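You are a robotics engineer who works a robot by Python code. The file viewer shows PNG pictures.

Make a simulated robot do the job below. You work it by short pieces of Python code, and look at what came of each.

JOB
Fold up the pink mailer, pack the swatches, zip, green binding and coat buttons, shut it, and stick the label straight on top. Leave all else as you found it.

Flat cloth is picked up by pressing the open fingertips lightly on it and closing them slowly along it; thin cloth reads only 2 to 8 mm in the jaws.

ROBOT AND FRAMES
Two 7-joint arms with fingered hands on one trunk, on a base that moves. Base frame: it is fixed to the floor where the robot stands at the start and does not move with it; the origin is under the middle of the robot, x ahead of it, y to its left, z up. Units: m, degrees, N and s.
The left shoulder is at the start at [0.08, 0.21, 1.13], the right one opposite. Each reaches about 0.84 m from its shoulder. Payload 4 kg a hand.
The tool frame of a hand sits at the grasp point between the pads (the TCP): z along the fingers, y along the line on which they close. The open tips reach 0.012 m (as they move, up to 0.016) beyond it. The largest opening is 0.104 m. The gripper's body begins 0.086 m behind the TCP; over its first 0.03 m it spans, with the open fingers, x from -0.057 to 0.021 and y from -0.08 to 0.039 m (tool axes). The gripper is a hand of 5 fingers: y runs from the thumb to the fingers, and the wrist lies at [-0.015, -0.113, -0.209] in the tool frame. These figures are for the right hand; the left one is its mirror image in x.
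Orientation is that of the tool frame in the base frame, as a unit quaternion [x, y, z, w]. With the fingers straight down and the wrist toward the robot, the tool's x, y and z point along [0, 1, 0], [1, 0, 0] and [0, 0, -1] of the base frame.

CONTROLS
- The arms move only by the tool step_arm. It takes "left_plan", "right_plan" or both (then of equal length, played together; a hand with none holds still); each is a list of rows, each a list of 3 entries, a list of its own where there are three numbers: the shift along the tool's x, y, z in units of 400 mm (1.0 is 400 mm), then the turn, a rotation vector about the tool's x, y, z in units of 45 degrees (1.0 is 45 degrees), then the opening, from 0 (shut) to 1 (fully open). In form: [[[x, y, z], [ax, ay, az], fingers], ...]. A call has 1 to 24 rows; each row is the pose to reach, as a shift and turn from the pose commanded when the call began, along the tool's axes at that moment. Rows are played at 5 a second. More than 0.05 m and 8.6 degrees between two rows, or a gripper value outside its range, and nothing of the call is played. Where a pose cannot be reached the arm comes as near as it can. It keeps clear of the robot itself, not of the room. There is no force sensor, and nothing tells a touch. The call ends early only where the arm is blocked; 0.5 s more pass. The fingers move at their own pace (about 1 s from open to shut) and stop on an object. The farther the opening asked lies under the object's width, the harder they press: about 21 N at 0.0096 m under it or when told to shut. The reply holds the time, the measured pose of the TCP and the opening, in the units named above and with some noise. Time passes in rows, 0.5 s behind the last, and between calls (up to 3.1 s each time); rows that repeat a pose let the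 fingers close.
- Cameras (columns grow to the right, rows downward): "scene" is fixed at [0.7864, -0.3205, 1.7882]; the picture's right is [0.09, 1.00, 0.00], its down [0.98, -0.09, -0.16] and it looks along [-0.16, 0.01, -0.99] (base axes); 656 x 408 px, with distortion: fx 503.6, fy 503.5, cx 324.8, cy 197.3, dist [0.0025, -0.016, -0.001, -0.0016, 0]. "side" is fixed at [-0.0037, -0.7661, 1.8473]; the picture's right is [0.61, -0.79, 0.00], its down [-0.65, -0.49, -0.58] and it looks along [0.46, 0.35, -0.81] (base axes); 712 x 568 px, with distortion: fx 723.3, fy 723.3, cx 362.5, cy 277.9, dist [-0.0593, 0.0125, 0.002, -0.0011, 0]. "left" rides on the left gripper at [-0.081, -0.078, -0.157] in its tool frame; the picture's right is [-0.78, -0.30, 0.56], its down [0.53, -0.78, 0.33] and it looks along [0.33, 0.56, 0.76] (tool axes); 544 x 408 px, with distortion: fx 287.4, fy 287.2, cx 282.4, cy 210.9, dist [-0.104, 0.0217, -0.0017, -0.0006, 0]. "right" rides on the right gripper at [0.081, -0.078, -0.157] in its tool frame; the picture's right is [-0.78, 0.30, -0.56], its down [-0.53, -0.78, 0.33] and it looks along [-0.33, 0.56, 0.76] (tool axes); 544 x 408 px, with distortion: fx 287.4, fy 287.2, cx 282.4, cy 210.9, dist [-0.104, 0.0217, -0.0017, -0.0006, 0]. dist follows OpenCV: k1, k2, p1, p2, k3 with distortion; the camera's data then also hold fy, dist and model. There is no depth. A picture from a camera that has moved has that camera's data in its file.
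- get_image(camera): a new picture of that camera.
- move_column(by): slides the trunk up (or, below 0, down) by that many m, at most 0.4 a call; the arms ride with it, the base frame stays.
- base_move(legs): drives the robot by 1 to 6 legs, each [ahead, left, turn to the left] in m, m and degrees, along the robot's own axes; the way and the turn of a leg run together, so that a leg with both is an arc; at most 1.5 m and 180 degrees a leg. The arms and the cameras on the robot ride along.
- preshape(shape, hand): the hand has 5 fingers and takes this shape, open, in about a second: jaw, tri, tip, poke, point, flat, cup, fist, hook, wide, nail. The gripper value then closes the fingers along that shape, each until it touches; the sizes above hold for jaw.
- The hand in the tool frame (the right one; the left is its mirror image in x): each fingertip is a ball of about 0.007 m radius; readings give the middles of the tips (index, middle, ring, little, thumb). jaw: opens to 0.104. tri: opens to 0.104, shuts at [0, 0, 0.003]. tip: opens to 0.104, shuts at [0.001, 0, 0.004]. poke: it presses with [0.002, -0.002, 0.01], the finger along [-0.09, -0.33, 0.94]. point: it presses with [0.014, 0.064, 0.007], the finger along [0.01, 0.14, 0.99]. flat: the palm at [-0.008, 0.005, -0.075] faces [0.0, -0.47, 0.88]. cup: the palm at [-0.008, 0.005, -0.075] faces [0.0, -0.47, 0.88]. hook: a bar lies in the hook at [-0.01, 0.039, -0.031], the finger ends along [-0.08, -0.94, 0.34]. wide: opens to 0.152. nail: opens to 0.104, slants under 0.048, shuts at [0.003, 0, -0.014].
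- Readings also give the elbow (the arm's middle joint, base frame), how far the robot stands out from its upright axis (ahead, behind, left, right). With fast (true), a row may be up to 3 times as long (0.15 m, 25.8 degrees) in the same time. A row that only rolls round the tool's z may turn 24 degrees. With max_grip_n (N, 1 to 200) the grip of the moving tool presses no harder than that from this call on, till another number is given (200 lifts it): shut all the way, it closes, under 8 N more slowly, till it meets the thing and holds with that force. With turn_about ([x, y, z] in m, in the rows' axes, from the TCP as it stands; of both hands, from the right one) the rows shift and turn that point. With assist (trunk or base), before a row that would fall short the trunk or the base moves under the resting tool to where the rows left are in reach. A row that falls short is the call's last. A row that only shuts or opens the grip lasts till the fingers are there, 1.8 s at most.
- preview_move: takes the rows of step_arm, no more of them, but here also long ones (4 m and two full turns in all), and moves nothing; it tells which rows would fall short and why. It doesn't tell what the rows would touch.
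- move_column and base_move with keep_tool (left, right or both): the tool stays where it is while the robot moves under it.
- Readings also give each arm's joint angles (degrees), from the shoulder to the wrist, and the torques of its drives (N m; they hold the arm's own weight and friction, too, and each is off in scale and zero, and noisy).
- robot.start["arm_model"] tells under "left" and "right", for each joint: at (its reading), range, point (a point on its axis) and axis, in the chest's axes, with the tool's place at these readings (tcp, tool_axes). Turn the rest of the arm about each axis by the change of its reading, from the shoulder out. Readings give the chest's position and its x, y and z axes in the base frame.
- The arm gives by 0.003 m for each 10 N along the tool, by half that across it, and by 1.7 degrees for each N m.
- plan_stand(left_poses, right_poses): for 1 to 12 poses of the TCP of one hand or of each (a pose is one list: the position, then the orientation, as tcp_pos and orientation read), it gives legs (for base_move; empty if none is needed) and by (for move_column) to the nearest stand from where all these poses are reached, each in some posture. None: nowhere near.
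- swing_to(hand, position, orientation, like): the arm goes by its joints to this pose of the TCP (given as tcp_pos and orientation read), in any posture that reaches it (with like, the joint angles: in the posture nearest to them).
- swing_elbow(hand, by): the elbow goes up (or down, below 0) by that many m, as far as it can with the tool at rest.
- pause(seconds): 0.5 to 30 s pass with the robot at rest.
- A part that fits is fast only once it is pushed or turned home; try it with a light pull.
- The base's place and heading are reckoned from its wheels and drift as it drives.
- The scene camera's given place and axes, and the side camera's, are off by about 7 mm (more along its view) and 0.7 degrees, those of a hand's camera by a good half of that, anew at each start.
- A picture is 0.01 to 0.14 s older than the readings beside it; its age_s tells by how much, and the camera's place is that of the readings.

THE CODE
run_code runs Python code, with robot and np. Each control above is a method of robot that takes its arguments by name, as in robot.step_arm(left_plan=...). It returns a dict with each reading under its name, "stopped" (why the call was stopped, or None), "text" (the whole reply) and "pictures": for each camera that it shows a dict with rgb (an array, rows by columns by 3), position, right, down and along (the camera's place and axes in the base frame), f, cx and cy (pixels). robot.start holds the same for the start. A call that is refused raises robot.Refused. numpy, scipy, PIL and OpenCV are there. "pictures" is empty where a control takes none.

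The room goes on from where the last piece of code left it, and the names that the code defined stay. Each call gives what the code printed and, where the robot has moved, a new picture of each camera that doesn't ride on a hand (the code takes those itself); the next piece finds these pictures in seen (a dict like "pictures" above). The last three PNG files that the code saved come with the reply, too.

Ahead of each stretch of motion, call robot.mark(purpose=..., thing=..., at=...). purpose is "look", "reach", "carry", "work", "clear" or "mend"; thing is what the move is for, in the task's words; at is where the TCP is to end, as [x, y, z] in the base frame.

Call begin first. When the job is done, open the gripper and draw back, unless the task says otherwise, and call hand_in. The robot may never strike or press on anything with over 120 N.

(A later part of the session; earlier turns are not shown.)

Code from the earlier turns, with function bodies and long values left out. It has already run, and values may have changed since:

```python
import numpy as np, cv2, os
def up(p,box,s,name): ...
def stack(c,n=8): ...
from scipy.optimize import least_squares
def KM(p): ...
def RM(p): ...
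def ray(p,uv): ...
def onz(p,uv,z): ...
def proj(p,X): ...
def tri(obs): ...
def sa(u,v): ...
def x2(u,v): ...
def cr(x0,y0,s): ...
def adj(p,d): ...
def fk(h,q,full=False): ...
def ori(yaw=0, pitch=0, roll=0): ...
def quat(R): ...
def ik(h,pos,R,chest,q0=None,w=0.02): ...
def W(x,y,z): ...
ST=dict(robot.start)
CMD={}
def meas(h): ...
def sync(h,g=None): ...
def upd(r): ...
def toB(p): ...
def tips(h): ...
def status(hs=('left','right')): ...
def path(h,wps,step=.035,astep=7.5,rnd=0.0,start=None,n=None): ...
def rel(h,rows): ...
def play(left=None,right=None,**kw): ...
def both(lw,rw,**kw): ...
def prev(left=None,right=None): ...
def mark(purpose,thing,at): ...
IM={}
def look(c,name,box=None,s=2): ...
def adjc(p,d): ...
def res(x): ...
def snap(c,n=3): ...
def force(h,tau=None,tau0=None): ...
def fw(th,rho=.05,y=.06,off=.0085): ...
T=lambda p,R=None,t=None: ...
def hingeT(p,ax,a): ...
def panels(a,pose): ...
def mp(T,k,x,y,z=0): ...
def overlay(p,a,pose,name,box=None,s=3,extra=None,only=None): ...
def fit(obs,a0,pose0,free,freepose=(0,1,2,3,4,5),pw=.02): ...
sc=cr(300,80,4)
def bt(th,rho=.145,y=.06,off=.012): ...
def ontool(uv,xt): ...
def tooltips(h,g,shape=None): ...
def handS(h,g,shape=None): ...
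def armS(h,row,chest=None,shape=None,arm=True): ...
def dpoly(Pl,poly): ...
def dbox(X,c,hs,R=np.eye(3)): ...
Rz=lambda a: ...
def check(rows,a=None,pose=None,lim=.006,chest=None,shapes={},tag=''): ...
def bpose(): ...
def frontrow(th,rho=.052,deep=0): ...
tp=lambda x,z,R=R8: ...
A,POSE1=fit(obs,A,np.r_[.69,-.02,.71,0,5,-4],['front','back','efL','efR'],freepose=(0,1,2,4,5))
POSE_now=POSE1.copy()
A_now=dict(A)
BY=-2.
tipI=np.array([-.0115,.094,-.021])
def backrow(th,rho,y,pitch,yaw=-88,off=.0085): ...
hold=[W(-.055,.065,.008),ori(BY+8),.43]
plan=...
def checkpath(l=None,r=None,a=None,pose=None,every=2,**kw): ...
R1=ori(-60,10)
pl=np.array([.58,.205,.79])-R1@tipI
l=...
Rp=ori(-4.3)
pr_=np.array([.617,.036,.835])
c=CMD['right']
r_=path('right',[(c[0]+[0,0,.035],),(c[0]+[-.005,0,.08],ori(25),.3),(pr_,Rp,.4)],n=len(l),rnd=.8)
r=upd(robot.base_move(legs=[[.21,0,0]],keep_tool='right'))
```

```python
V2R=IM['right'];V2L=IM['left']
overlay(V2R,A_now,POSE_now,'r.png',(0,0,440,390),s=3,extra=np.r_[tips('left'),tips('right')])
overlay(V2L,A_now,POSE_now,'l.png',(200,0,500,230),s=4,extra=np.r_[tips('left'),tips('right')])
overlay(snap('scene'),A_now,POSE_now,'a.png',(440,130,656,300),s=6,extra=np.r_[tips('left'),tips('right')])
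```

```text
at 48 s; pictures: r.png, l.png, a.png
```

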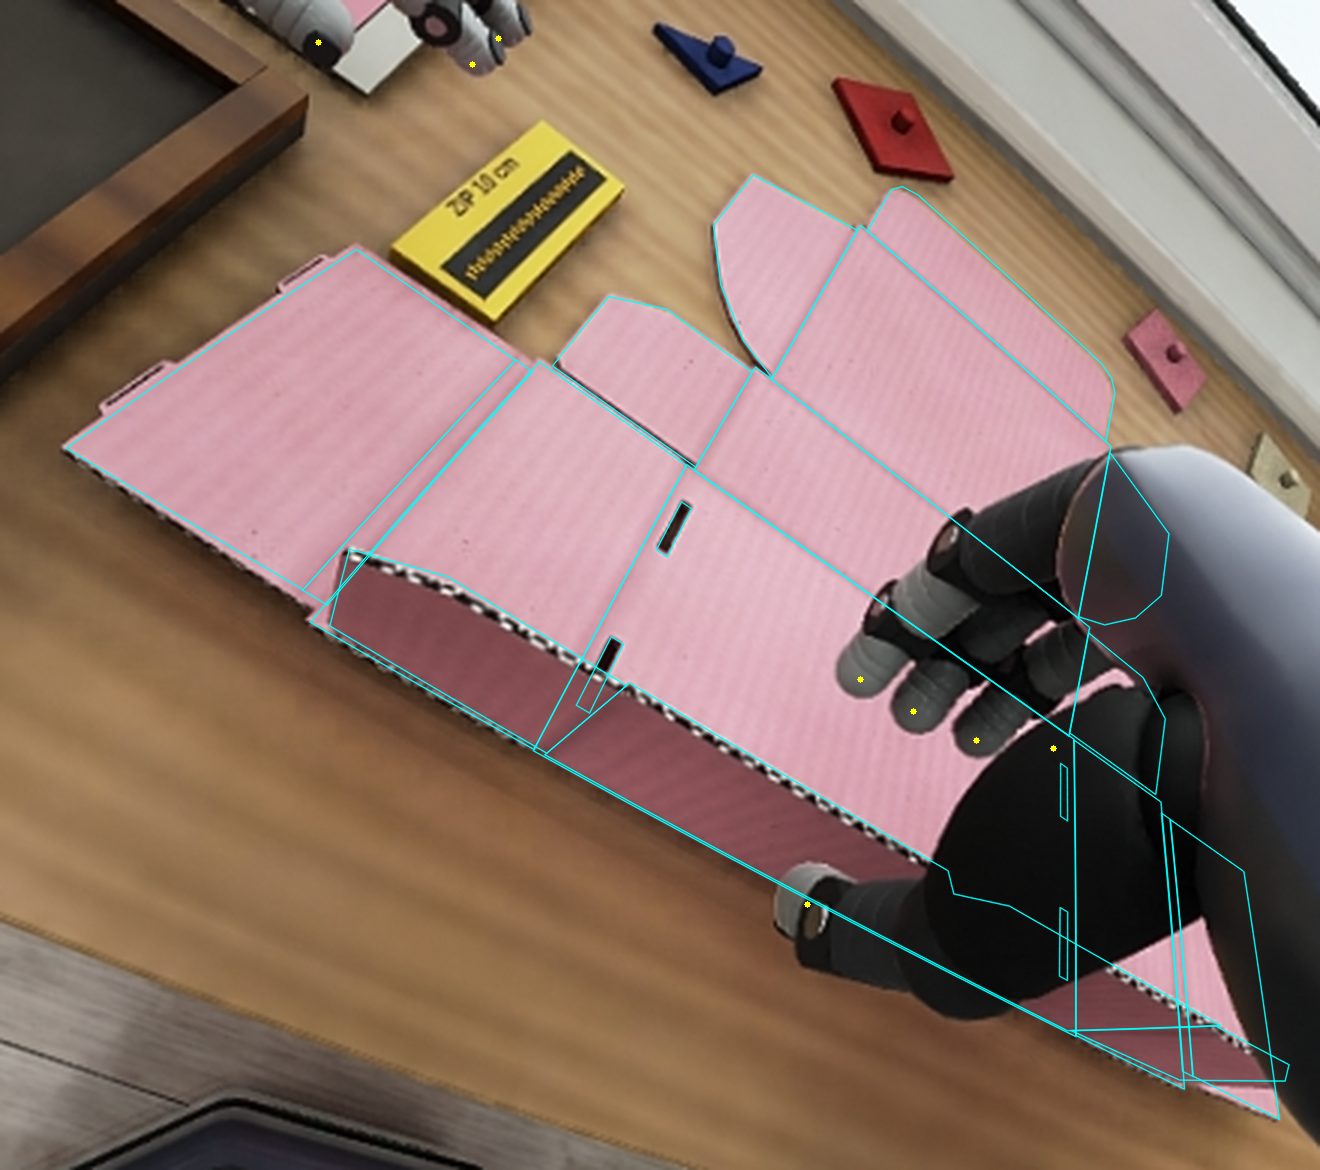

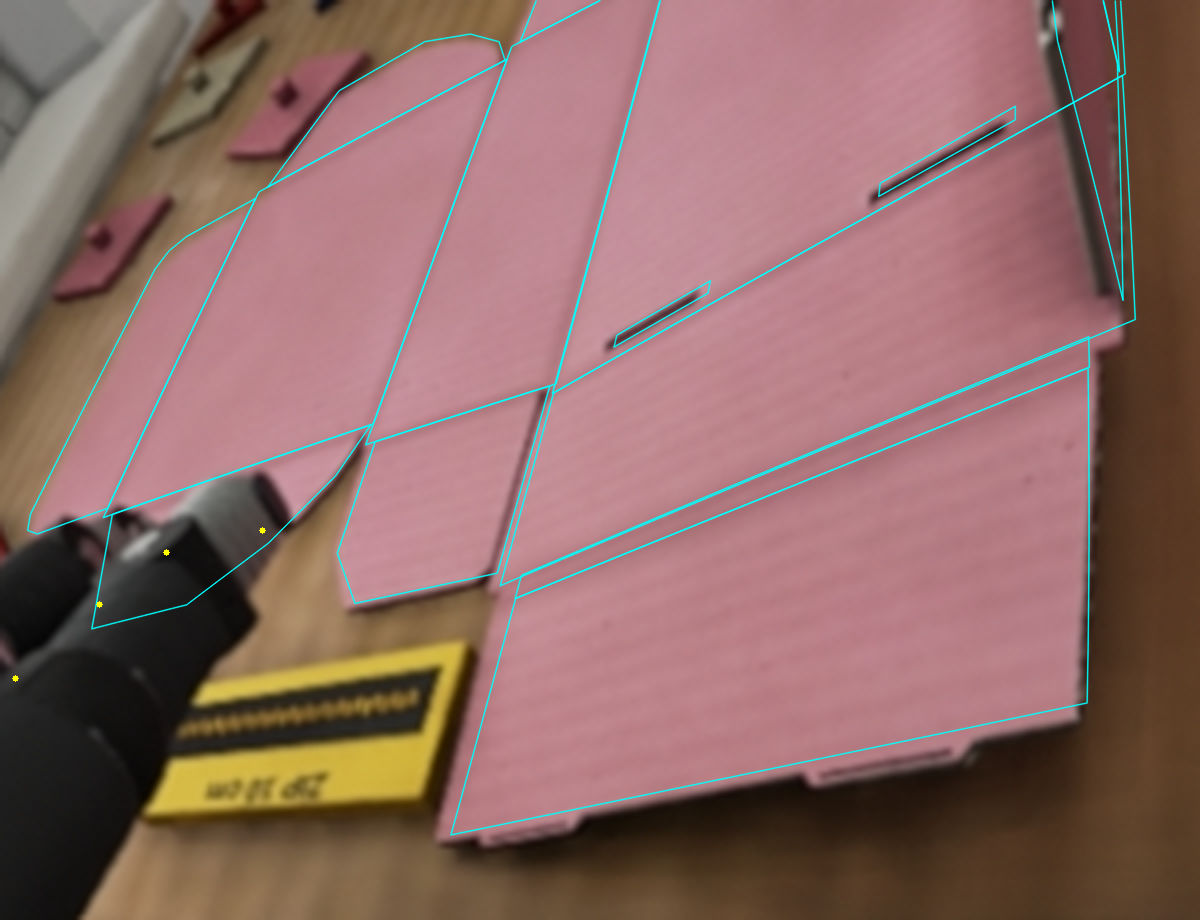

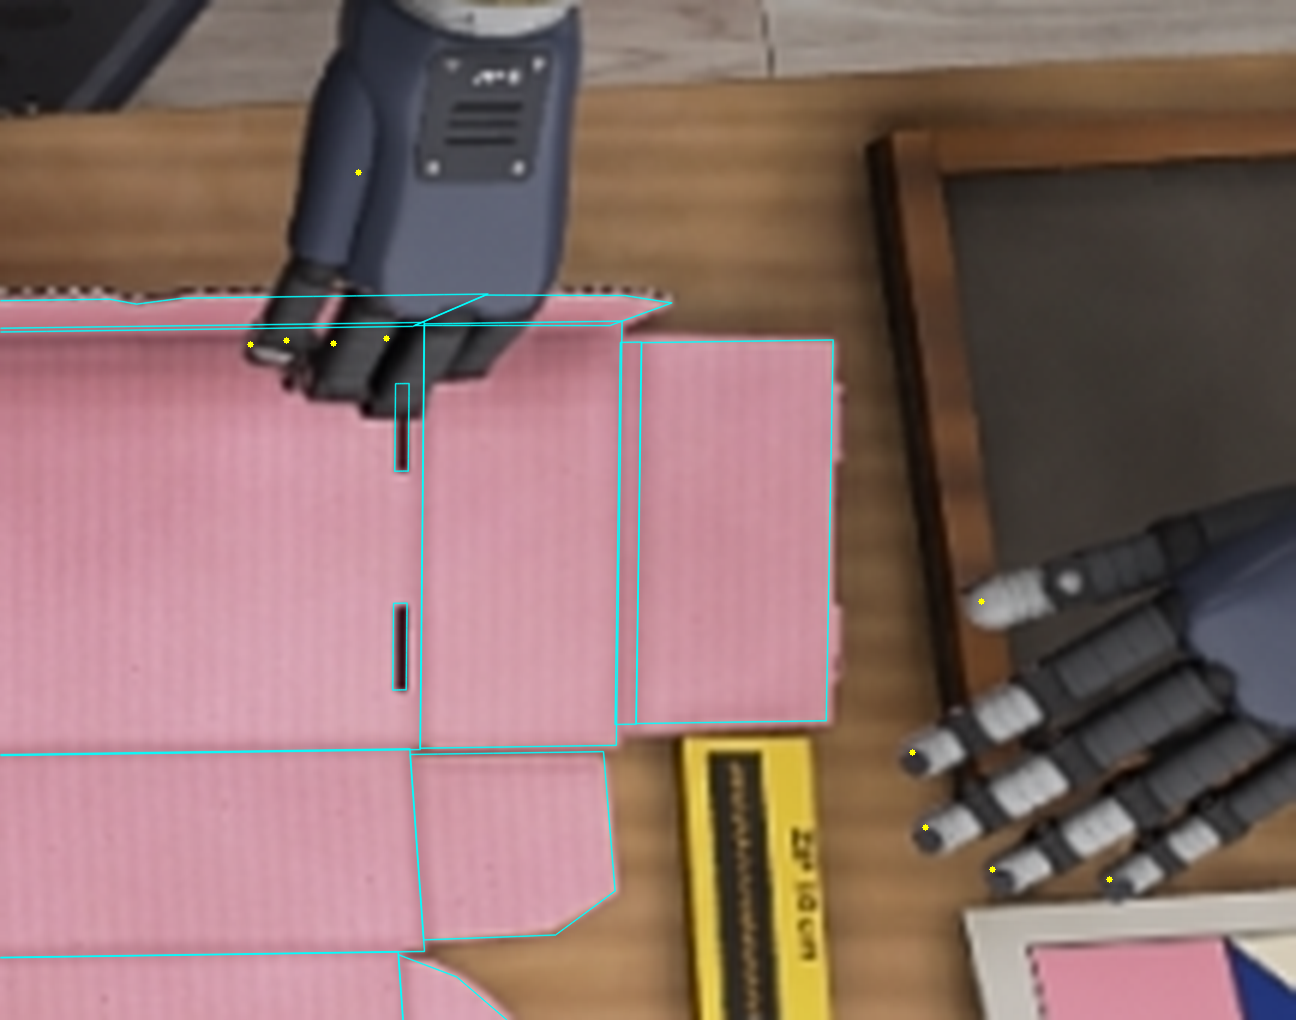

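```python
T_,P_=panels(A_now,POSE_now); gp=mp(T_,'front',-.076-.047,.065,-.0014); print(gp)
Rp=ori(-4.3)
mark('mend','pink mailer',gp)
play(right=path('right',[(gp+[0,0,.012],Rp,.25),(gp,Rp,.2)],step=.018)+[[gp,Rp,0]],max_grip_n=10)
print(ST['right_grip_width'],ST['right_fingertips'])
B0=np.array([.609,-.035,.7048]); BY=-2.
gp2=W(-.0745,.065,0); gp2[2]=gp[2]
mark('mend','pink mailer',gp2)
play(right=path('right',[(gp2,ori(BY),0)],step=.014)); status(['right'])
look('right','r.png')
```

```text
[0.6217 0.0351 0.7841]
0.0 [[0.0077, 0.0037, 0.0047], [-0.0112, 0.0037, 0.0035], [-0.0268, 0.0036, 0.0015], [-0.0428, 0.0028, -0.0121], [-0.0003, -0.0102, 0.0036]]
t 53.3 stopped None chest [0.2117, -0.0, 1.1291]
right tcp [0.5368 0.0316 0.7828] B [-0.0745  0.064   0.078 ] err mm [-0.  -1.  -1.3] ang [ 0.1 -0.1 -0.3] w 0.0
   q [-41.5, 6.8, -20.1, 112.7, -30.9, -99.4, 53.6] tau [0.16, 4.51, 0.26, 4.75, -0.32, 0.25, 0.04] elbow [0.3049, -0.2036, 0.8264]
at 53 s; pictures: scene, side, r.png
```

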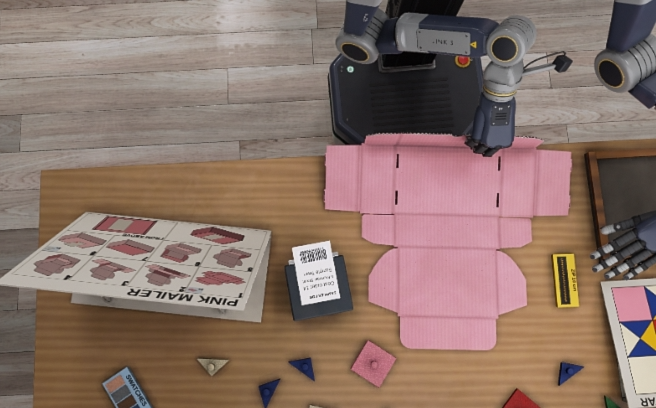

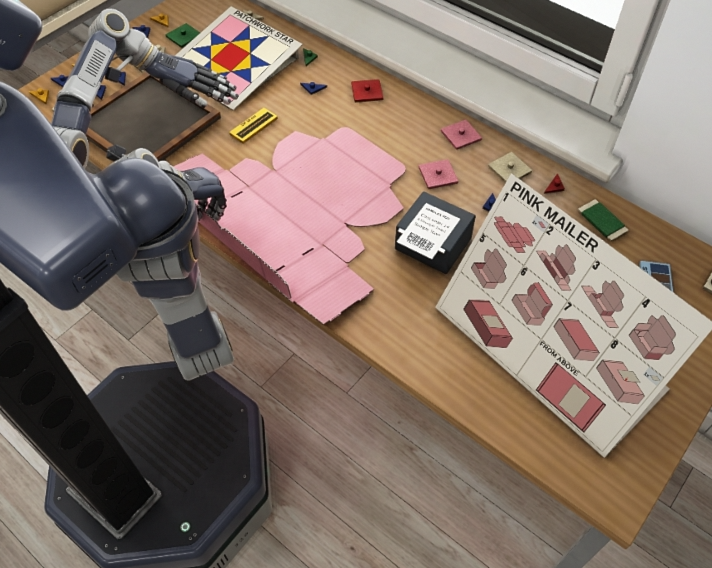

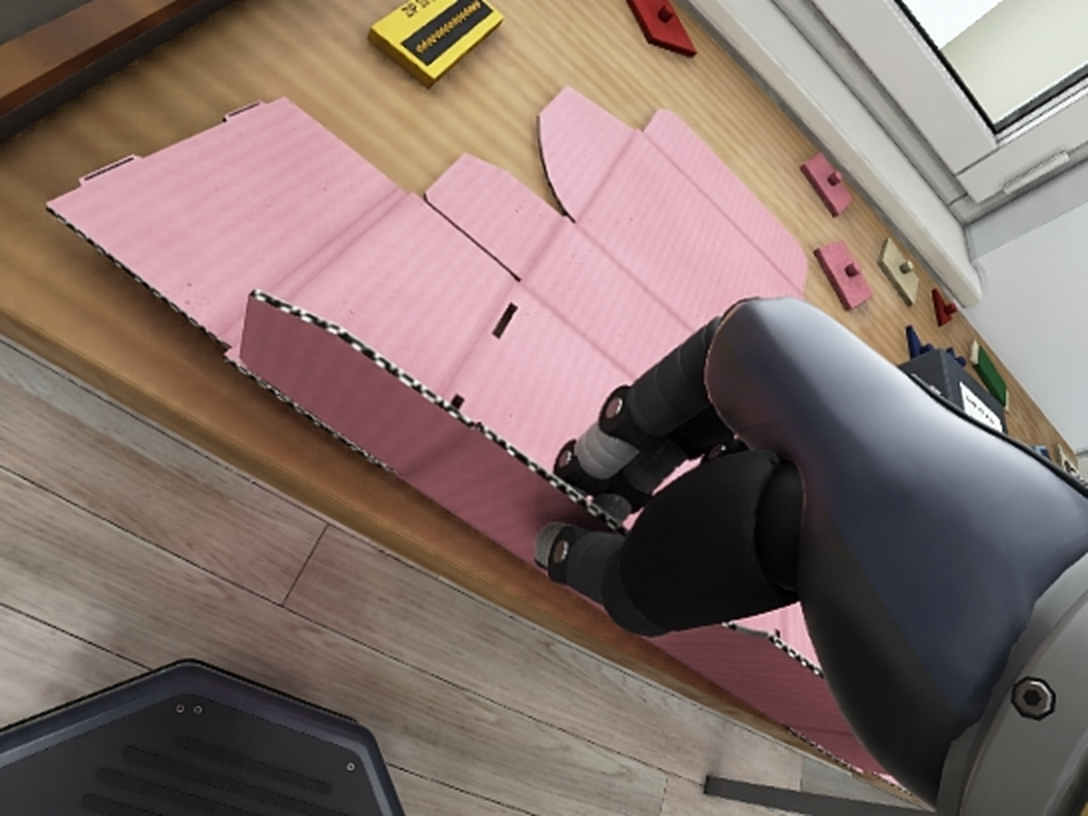

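```python
from scipy.ndimage import map_coordinates
def pinkness(rgb):
    f=rgb.astype(float)+1; return (f[...,2]-f[...,1])/f[...,0]+.25*(f[...,0]-f[...,1])/f[...,0]-.06
def autofit(views,a0,pose0,free=(),freepose=(0,1,5),use=('in','out','wing','flap','eb','ef','front'),rad=(10,6,3,3)):
    a=dict(a0);pose=np.array(pose0,float)
    for rr in rad:
        T_,P=panels(a,pose);M=[]
        for p in views:
            pk=pinkness(p['rgb']);f=p['rgb'].astype(float);red=(f[...,0]-f[...,2]);H,Wd=pk.shape
            for k,poly in P.items():
                if not k.startswith(tuple(use)): continue
                poly=np.array(poly);cen=proj(p,mp(T_,k,*poly.mean(0)))[0]
                for q0,q1 in zip(poly,np.roll(poly,-1,0)):
                    L=np.linalg.norm(q1-q0)
                    if L<.018: continue
                    for s in np.linspace(.15,.85,max(2,int(L/.012))):
                        q=q0+(q1-q0)*s;X=mp(T_,k,*q,-.0007)
                        if (X-p['position'])@p['along']<.05: continue
                        u=proj(p,X)[0];t=proj(p,mp(T_,k,*(q+(q1-q0)*.05),-.0007))[0]-u;t/=np.linalg.norm(t);n=np.array([t[1],-t[0]]);n*=np.sign(n@(u-cen))
                        if not(rr+3<u[0]<Wd-rr-3 and rr+3<u[1]<H-rr-3): continue
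                        d=np.arange(-rr-2,rr+2.01,.25);U=u+np.outer(d,n);v=map_coordinates(pk,[U[:,1],U[:,0]],order=1)
                        if v[:4].min()<.02 or v[-4:].max()>-.04: continue
                        if map_coordinates(red,[U[-3:,1],U[-3:,0]],order=1).mean()<8: continue
                        mid=(v[:4].mean()+v[-4:].mean())/2;j=np.argmax(v<mid);M.append((p,k,q,U[j]-n*.125,n))
        x0=np.array([a[k] for k in free]+[pose[j]*(1000 if j<3 else 1) for j in freepose],float)
        def unp(x):
            b=dict(a);ps=pose.copy()
            for i,k in enumerate(free): b[k]=x[i]
            for i,j in enumerate(freepose): ps[j]=x[len(free)+i]/(1000 if j<3 else 1)
            return b,ps
        def f_(x):
            T2,_=panels(*unp(x));r=[]
            for p in views:
                m=[z for z in M if z[0] is p]
                if m: r.append(((proj(p,[mp(T2,k,*q,-.0007) for _,k,q,_,_ in m])-[z[3] for z in m])*[z[4] for z in m]).sum(1))
            return np.r_[np.concatenate(r),.03*(x-x0)]
        s=least_squares(f_,x0,loss='cauchy',f_scale=1.);a,pose=unp(s.x)
    print({k:round(float(a[k]),1) for k in free},pose,'n',len(M),'med',np.median(np.abs(s.fun)).round(2))
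    return a,pose
S=snap('scene');D=snap('side')
ps=POSE_now.copy();ps[0]=.605;ps[1]=-.036;ps[5]=-5.5
A,POSE1=autofit([S,D],A_now,ps,['back'],(0,1,2,4,5))
overlay(S,A,POSE1,'a.png',(300,100,620,370),s=4)
```

```text
{'back': 9.3} [ 0.6014 -0.0413  0.7247  0.      9.633  -6.6431] n 240 med 0.59
at 53 s; pictures: a.png
```

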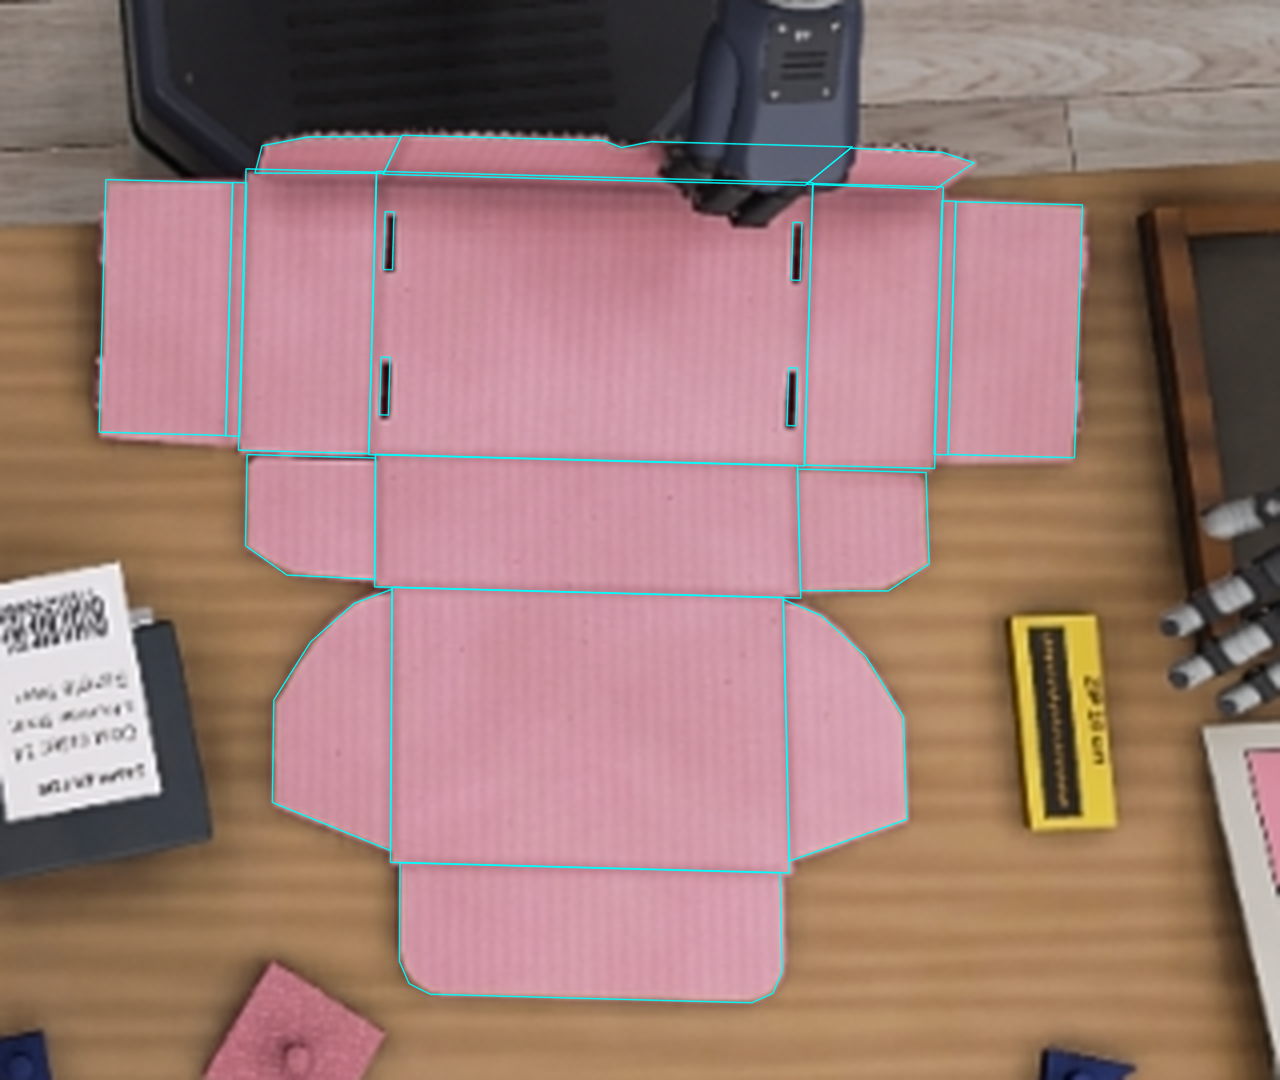

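```python
B0=np.array([.6000,-.0411,.7048]); BY=-6.6
RH=ori(BY+4,4); pH=W(-.057,.065,-.004)
mark('reach','pink mailer base',pH)
c=CMD['right']
r_=path('right',[(W(-.060,.065,.072),None,.5),(W(-.057,.065,.02),RH,.5)],step=.013)+[[W(-.057,.065,.008),RH,.5],[pH,RH,.5]]
pre=backrow(12,.135,.20,12,-58)
pre[0][2]+=.01
l=path('left',[pre],n=len(r_))
a=dict(A_now,back=12)
check({'left':pre,'right':[pH+[0,0,.012],RH,.5]},a,bpose())
play(l,r_,max_grip_n=200); status()
print([toB(t) for t in tips('right')],[toB(t) for t in tips('left')])
S=snap('scene');D=snap('side')
A,POSE1=autofit([S,D],a,np.r_[B0[:2],.7055,0,0,BY],['back'],(0,1,5))
overlay(snap('left'),A,POSE1,'l.png',s=2);overlay(snap('right'),A,POSE1,'r.png',s=2)
```

```text
r/table:middleTip+2,indexTip+3 | r/base:middleTip-1,indexTip-0,ringTip+3 | r/front:thumb-1,thumbTip+5 | hands forearm-cam 89
t 56.3 stopped None chest [0.2097, 0.0001, 1.1299]
left tcp [0.8045 0.2169 0.695 ] B [ 0.1735  0.2798 -0.0098] err mm [ 0.3 -0.6  2. ] ang [ 0.4 -0.2  0.3] w 0.0
   q [19.9, 41.8, -4.2, 41.2, 52.1, -78.7, -89.8] tau [-0.37, 14.05, 0.77, 6.13, 1.1, -0.06, 0.08] elbow [0.4646, 0.2758, 0.8939]
right tcp [0.552  0.0286 0.7099] B [-0.0557  0.0637  0.0051] err mm [ 1.2 -1.4  9.1] ang [ 0.5 -1.9 -0.5] w 0.0518
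   q [-40.4, -1.6, -20.1, 102.5, -38.4, -80.4, 63.0] tau [0.04, -1.37, 0.03, -0.82, 1.64, -0.55, -0.12] elbow [0.2727, -0.235, 0.8277]
[array([-0.0226,  0.0723,  0.0048]), array([-0.0231,  0.0539,  0.0057]), array([-0.0202,  0.0384,  0.0075]), array([-0.0191,  0.0217,  0.0209]), array([-0.0891,  0.062 , -0.001 ])] [array([0.2108, 0.1977, 0.0345]), array([0.2353, 0.201 , 0.0304]), array([0.2496, 0.2196, 0.034 ]), array([0.2546, 0.2542, 0.0385]), array([0.1634, 0.2191, 0.0475])]
{'back': 12.4} [ 0.6143 -0.044   0.7055  0.      0.     -8.3031] n 229 med 0.86
at 56 s; pictures: scene, side, l.png, r.png
```

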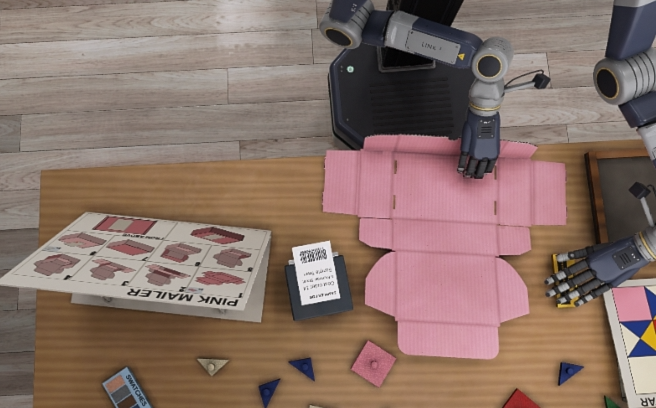

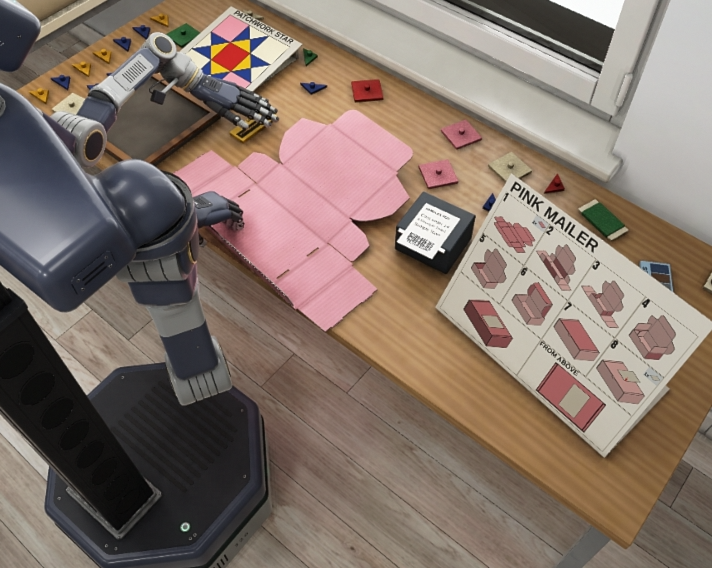

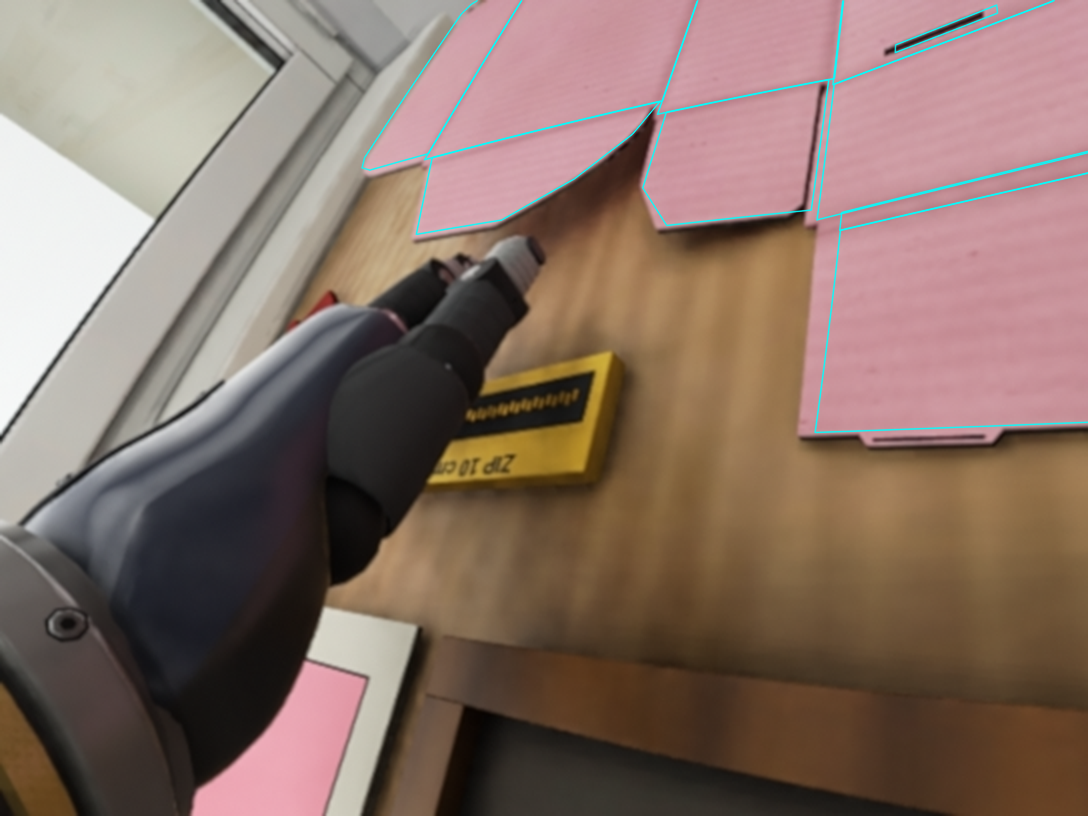

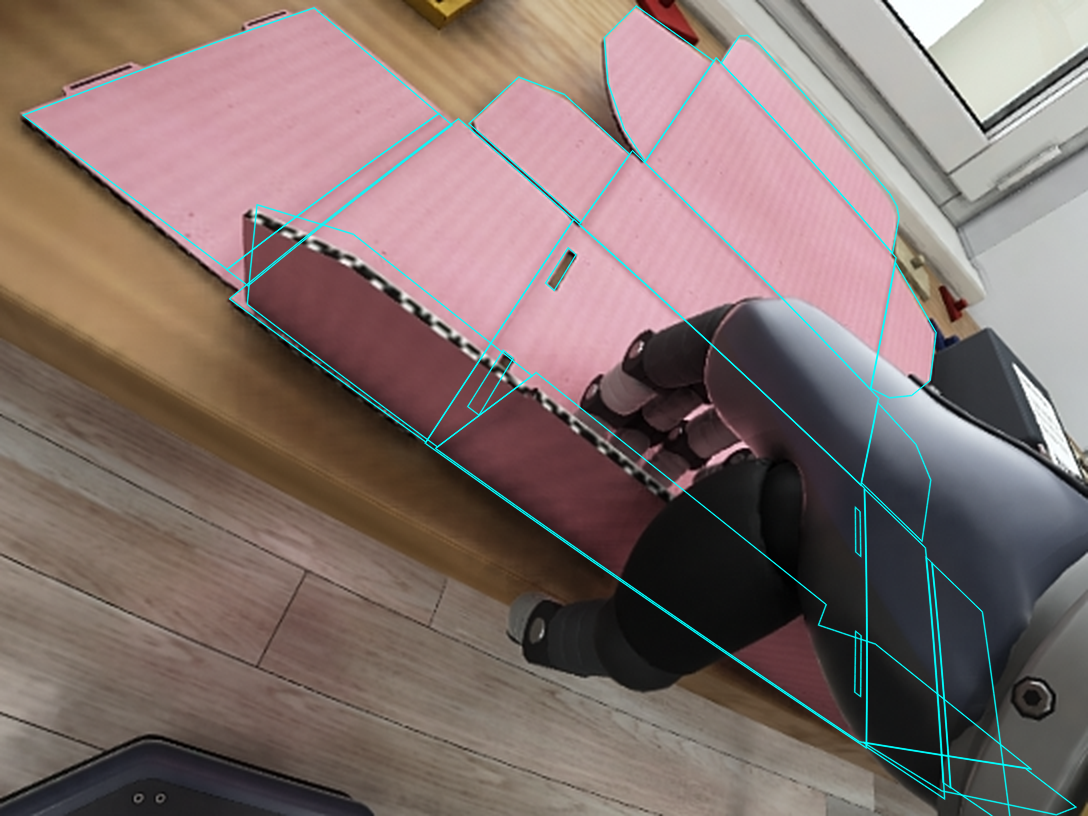

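```python
Rr=IM['right']
A,_=fit([(Rr,x2(532,392),('front',-.145,.1133,-.0014)),(Rr,x2(247,213),('efL',-.127,.1823,-.0014))],A,POSE1,['front','efL'],freepose=())
B0[:2]=POSE1[:2];BY=POSE1[5]
plan=[(11,.137,.175,12,-56),(11,.137,.135,12,-56),(28,.13,.122,12,-60),(50,.115,.11,8,-68),(70,.095,.10,4,-76)]
wp=[backrow(*p) for p in plan]
for w,p in zip(wp,plan): check({'left':w},dict(A,back=p[0]+1),bpose(),tag=p[0],lim=.003)
l=path('left',wp,step=.014,astep=4,rnd=.7); print(len(l)); prev(left=l)
```

```text
{'front': np.float64(76.0), 'efL': np.float64(1.8)} [ 0.6143 -0.044   0.7055  0.      0.     -8.3031] res [3.8 0.2]
11 
11 l/wingL:middle-7,index-6,ring+2,indexTip+3
28 l/wingL:middle-8,index-6,ring-1,indexTip+2
50 l/wingL:middle-9,index-6,ring+1,indexTip+2
70 l/lid:index-0,indexTip+2 | l/wingL:middle-9,index-9,palm-0,indexTip+3
15
left every row is in reach
left fingertips at the last pose, as now bent (base frame): [[0.744, 0.036, 0.794], [0.768, 0.028, 0.789], [0.789, 0.039, 0.794], [0.808, 0.066, 0.802], [0.712, 0.074, 0.814]]
at 56 s; pictures: scene, side
```

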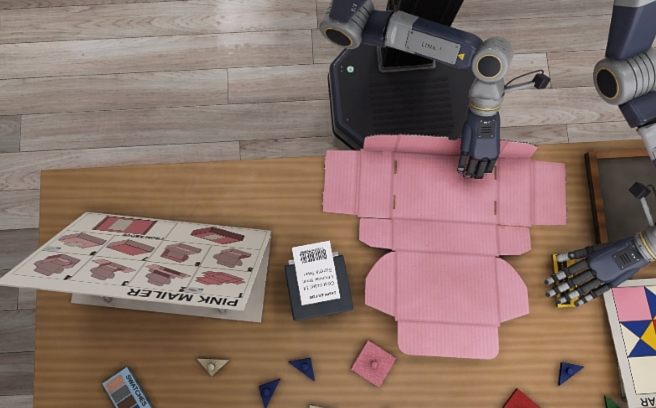

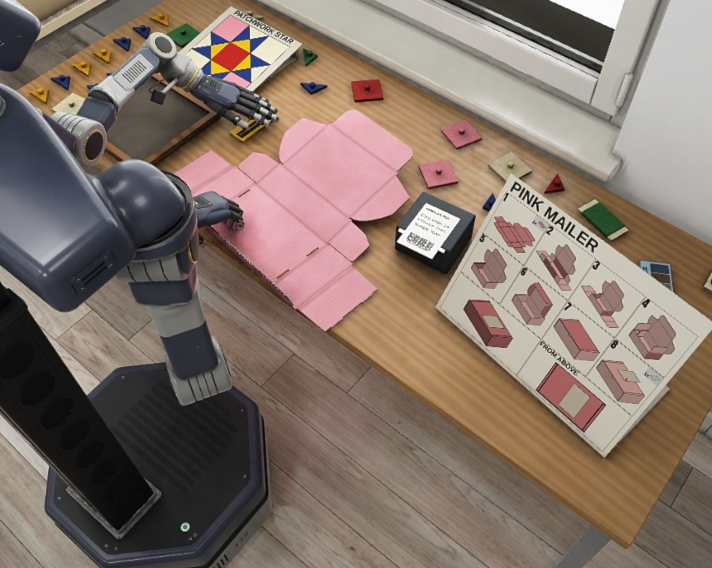

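```python
plan=[(10.3,.137,.178,12,-56),(9.6,.137,.16,12,-56),(10,.137,.135,12,-56),(28,.13,.122,12,-60),(50,.115,.11,8,-68),(70,.095,.10,4,-76)]
wp=[backrow(*p) for p in plan]
mark('work','pink mailer back wall',wp[-1][0])
l=path('left',wp,step=.013,astep=4,rnd=.5)
play(left=l); status(); print([toB(t) for t in tips('left')])
look('scene','a.png',(300,80,620,380),4);look('side','b.png',(150,30,450,330),4);look('right','r.png')
```

```text
t 60.0 stopped None chest [0.2101, 0.0005, 1.1299]
left tcp [0.7472 0.1332 0.7624] B [0.1059 0.1945 0.0576] err mm [0.9 2.1 0.2] ang [-0.3  0.1  0.7] w 0.0958
   q [12.6, 39.1, -10.9, 63.1, 48.4, -96.3, -79.4] tau [-2.75, 11.79, -0.13, 6.02, 1.74, -0.74, -0.03] elbow [0.4591, 0.25, 0.8847]
right tcp [0.5521 0.0287 0.7103] B [-0.0721  0.063   0.0055] err mm [ 1.3 -1.3  9.5] ang [ 0.1 -2.  -0.5] w 0.0527
   q [-40.5, -1.2, -20.3, 102.3, -38.6, -81.1, 63.0] tau [0.56, -0.63, 0.49, -1.3, 1.86, -0.38, -0.06] elbow [0.2742, -0.2308, 0.8306]
[array([0.1183, 0.1002, 0.09  ]), array([0.1424, 0.0966, 0.0843]), array([0.1618, 0.1095, 0.0887]), array([0.1773, 0.1402, 0.0965]), array([0.0802, 0.1329, 0.1088])]
at 60 s; pictures: scene, side, a.png, b.png, r.png
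```

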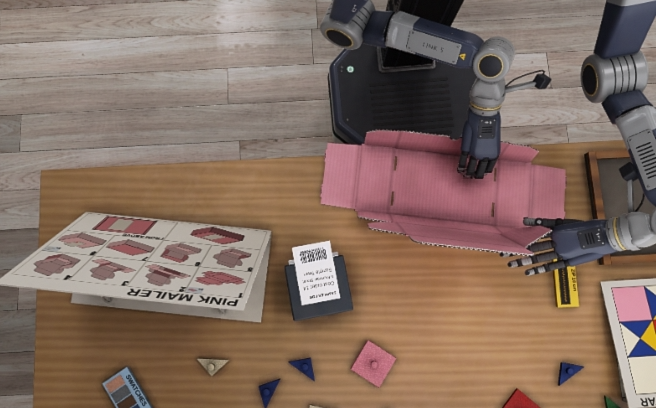

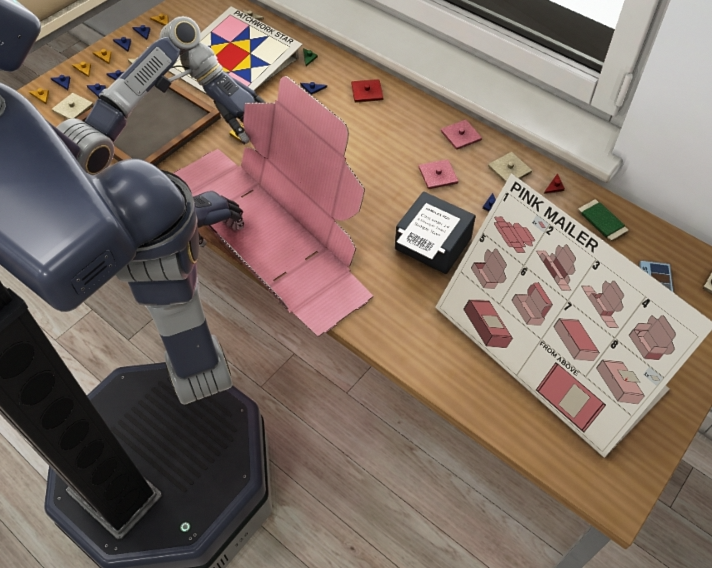

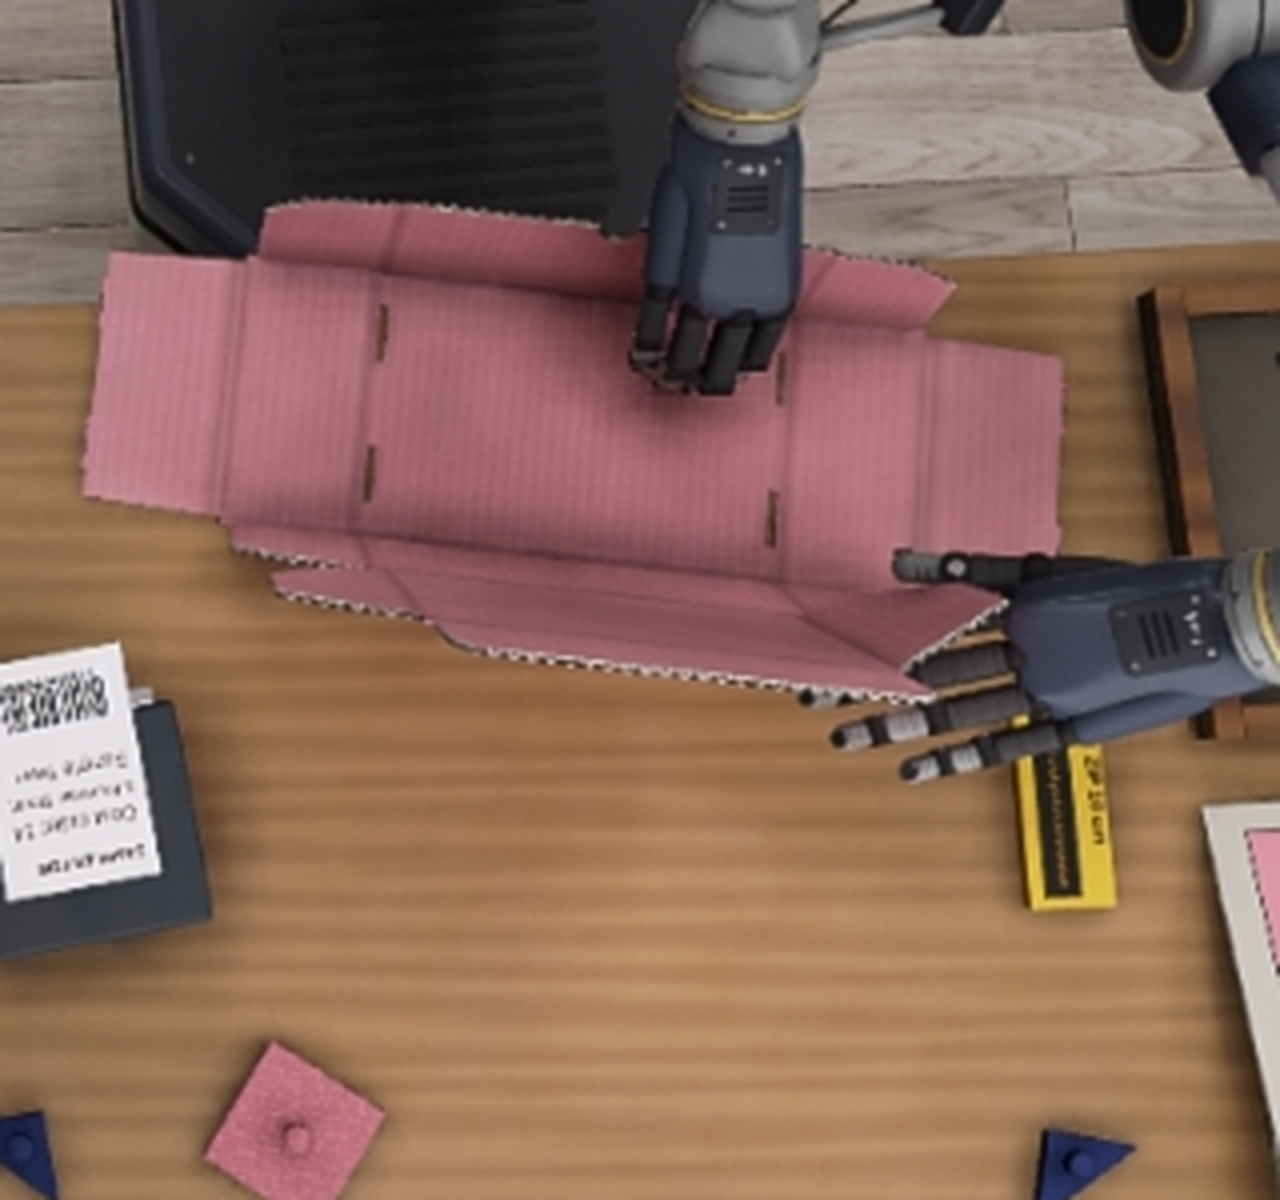

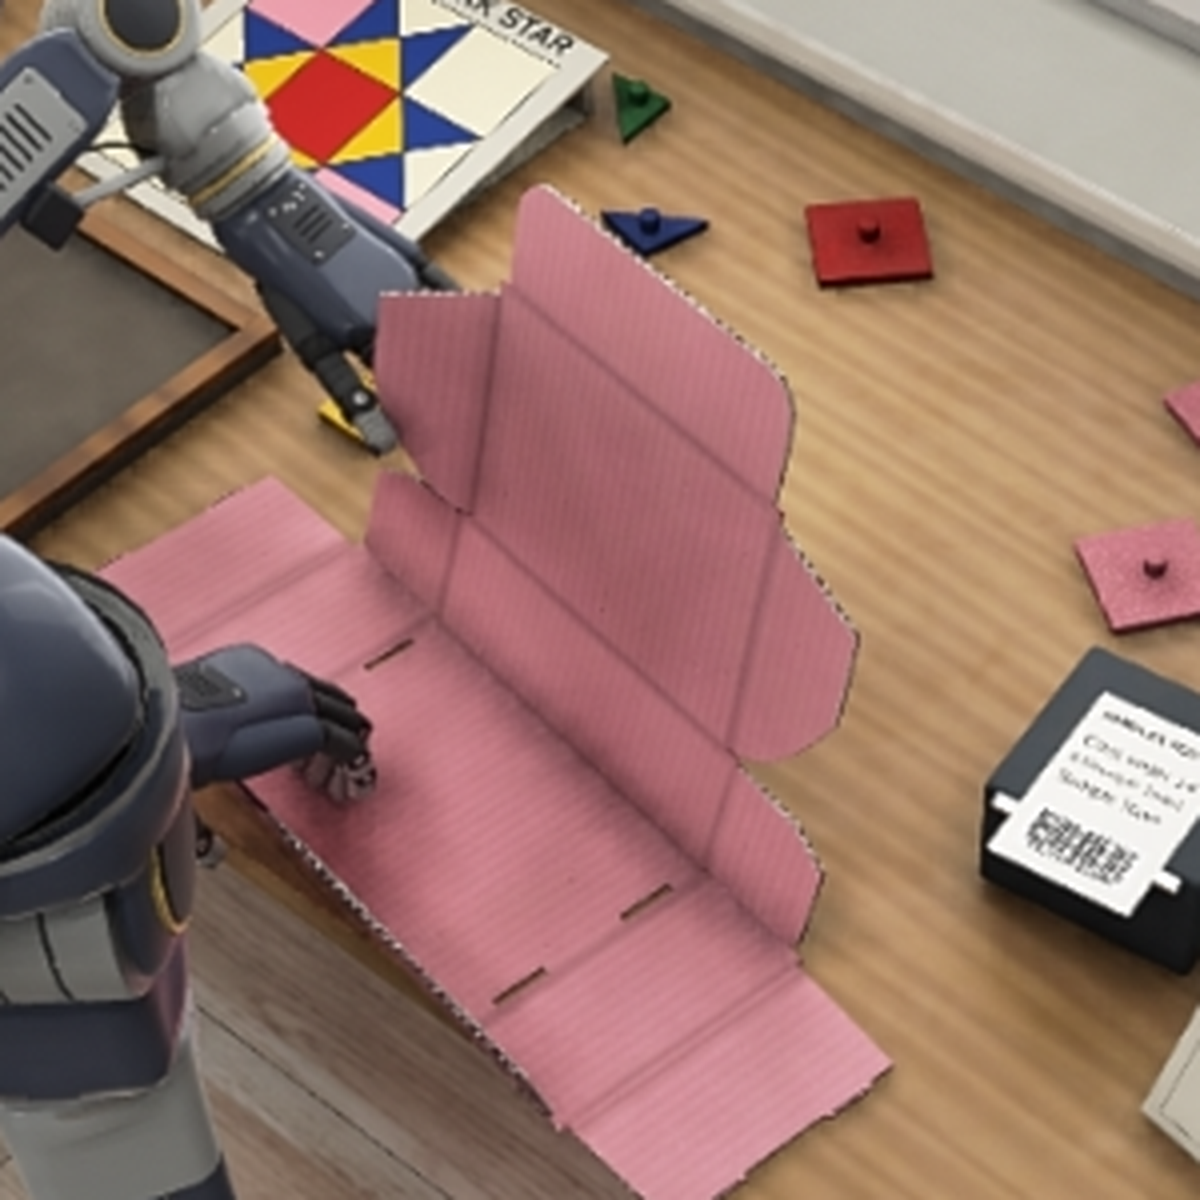

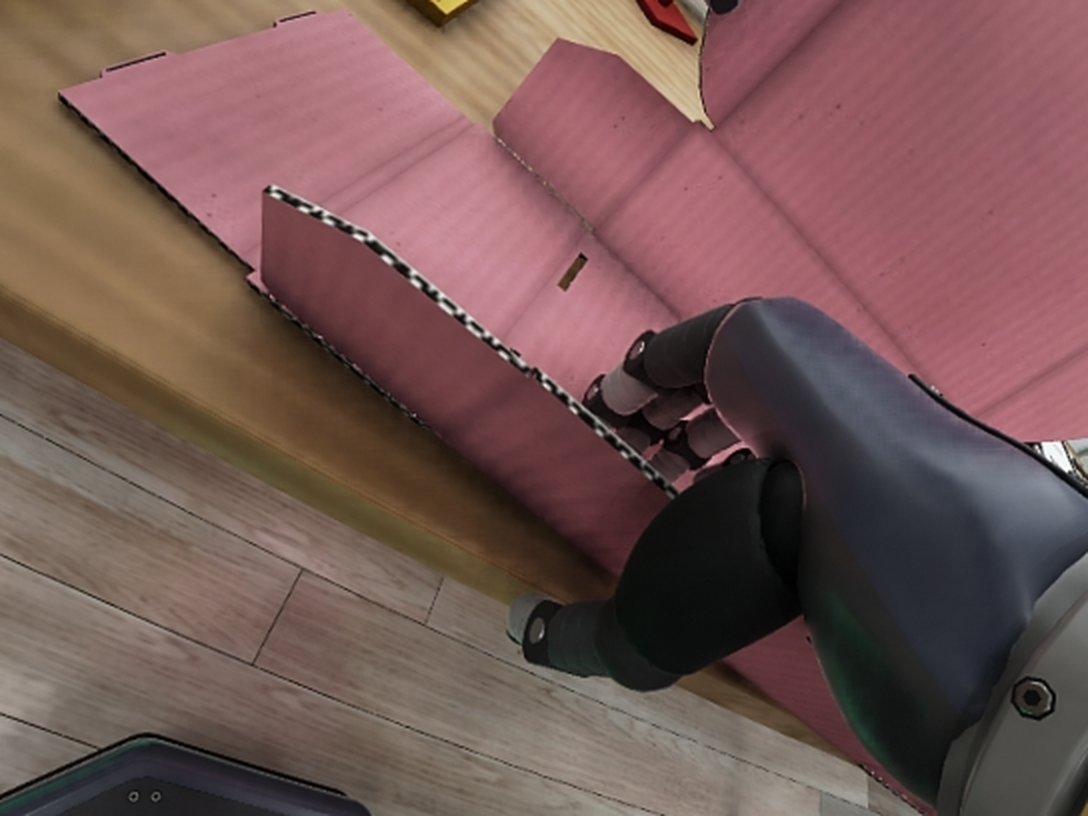

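```python
S=IM['scene'];D=IM['side'];Rr=IM['right'];sd=cr(150,30,4)
obs=[(S,sc(110,252),('inR',-.0678,-.262)),(S,sc(85,494),('inR',.0678,-.262)),(S,sc(1063,358),('inL',-.0678,.262)),(S,sc(771,519),('base',.039,.1094)),(S,sc(370,473),('base',.039,-.1094)),(S,sc(383,332),('base',-.039,-.1094)),
(S,sc(957,285),('efL',-.127,.1823)),(S,sc(1008,598),('wingL',.261,.166)),(S,sc(274,590),('wingR',.261,-.166)),
(D,sd(857,634),('wingR',.261,-.166)),(D,sd(380,293),('wingL',.261,.166)),(D,sd(823,878),('ebR',.127,-.1823)),(D,sd(381,473),('ebL',.127,.1823)),(D,sd(779,512),('lid',.29,-.104)),(D,sd(502,285),('lid',.29,.104)),(D,sd(646,901),('base',.039,-.1094)),
(Rr,x2(558,38),('ebL',.127,.1823)),(Rr,x2(712,128),('lid',.147,.104)),(Rr,x2(573,272),('base',.039,.1094)),(Rr,x2(533,373),('front',-.145,.1133,-.0014))]
A,POSE1=fit(obs,dict(A,back=65,lid=10,wingL=30),POSE1,['front','back','lid','wingL','ebL'],freepose=(0,1,5))
B0[:2]=POSE1[:2];BY=POSE1[5]; print([toB(t) for t in tips('left')],[toB(t) for t in tips('right')])
```

```text
{'front': np.float64(76.8), 'back': np.float64(73.0), 'lid': np.float64(1.7), 'wingL': np.float64(30.1), 'ebL': np.float64(-3.3)} [  0.613   -0.047    0.7055   0.       0.     -11.3608] res [1.  0.8 1.  0.1 0.6 1.  1.3 0.8 0.6 1.4 0.5 0.4 0.3 0.3 0.3 0.7 2.5 3.9 0.6 1.5]
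[array([0.1136, 0.1096, 0.09  ]), array([0.1378, 0.1073, 0.0843]), array([0.1565, 0.1212, 0.0887]), array([0.1703, 0.1527, 0.0965]), array([0.0738, 0.1402, 0.1088])] [array([-0.0417,  0.0726,  0.0057]), array([-0.0409,  0.0559,  0.0051]), array([-0.0371,  0.04  ,  0.0082]), array([-0.0347,  0.0236,  0.0217]), array([-0.1077,  0.0578, -0.0006])]
at 60 s; pictures: none, as the robot has not moved
```

```python
plan=[(85,.083,.103,3,-79),(100,.072,.10,1,-82),(115,.066,.098,0,-84)]
wp=[backrow(*p) for p in plan]
for w,p in zip(wp,plan): check({'left':w,'right':CMD['right']},dict(A,back=p[0],wingL=10),bpose(),tag=p[0],lim=.003)
mark('work','pink mailer back wall',wp[-1][0])
play(left=path('left',wp,step=.012,astep=4,rnd=.5)); status(); print([toB(t) for t in tips('left')])
look('scene','a.png',(300,80,620,380),4);look('side','b.png',(150,30,450,330),4);look('left','l.png')
```

```text
85 l/lid:indexTip+0,index+3 | l/wingL:index-4,indexTip+1,palm+2 | r/table:middleTip-10,indexTip-9,ringTip-6,middle+3 | r/base:ringTip-8,indexTip-5,middleTip-4,middle-0 | hands forearm-cam 68
100 l/back:indexTip+0 | l/lid:indexTip+0,index+2 | l/wingL:thumb+0,index+1,indexTip+1 | r/table:middleTip-10,indexTip-9,ringTip-6,middle+3 | r/base:ringTip-8,indexTip-5,middleTip-4,middle-0 | hands forearm-cam 68
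115 l/back:indexTip+0,index+3 | l/lid:indexTip+1 | l/wingL:thumb-6,index+3 | r/table:middleTip-10,indexTip-9,ringTip-6,middle+3 | r/base:ringTip-8,indexTip-5,middleTip-4,middle-0 | hands forearm-cam 67
t 61.8 stopped None chest [0.2095, 0.0002, 1.1299]
left tcp [0.709  0.1315 0.7494] B [0.059  0.1939 0.0446] err mm [1.8 0.9 3.7] ang [-0.7 -0.2  0.5] w 0.0002
   q [13.2, 35.8, -14.6, 67.5, 47.1, -102.0, -86.0] tau [-1.79, 9.79, -0.33, 4.2, 0.66, -0.64, -0.14] elbow [0.4449, 0.2505, 0.8751]
right tcp [0.552  0.0287 0.7108] B [-0.0747  0.0622  0.006 ] err mm [ 1.2 -1.3 10. ] ang [-0.2 -1.9 -0.6] w 0.0515
   q [-40.5, -1.2, -20.2, 102.3, -38.6, -81.1, 63.0] tau [-0.15, -0.92, -0.24, -1.23, 1.93, -0.44, 0.01] elbow [0.2742, -0.2308, 0.8306]
[array([0.0578, 0.0953, 0.0743]), array([0.0813, 0.0903, 0.0649]), array([0.1023, 0.1001, 0.0699]), array([0.1209, 0.1269, 0.0797]), array([0.0237, 0.1345, 0.0911])]
at 62 s; pictures: scene, side, a.png, b.png, l.png
```

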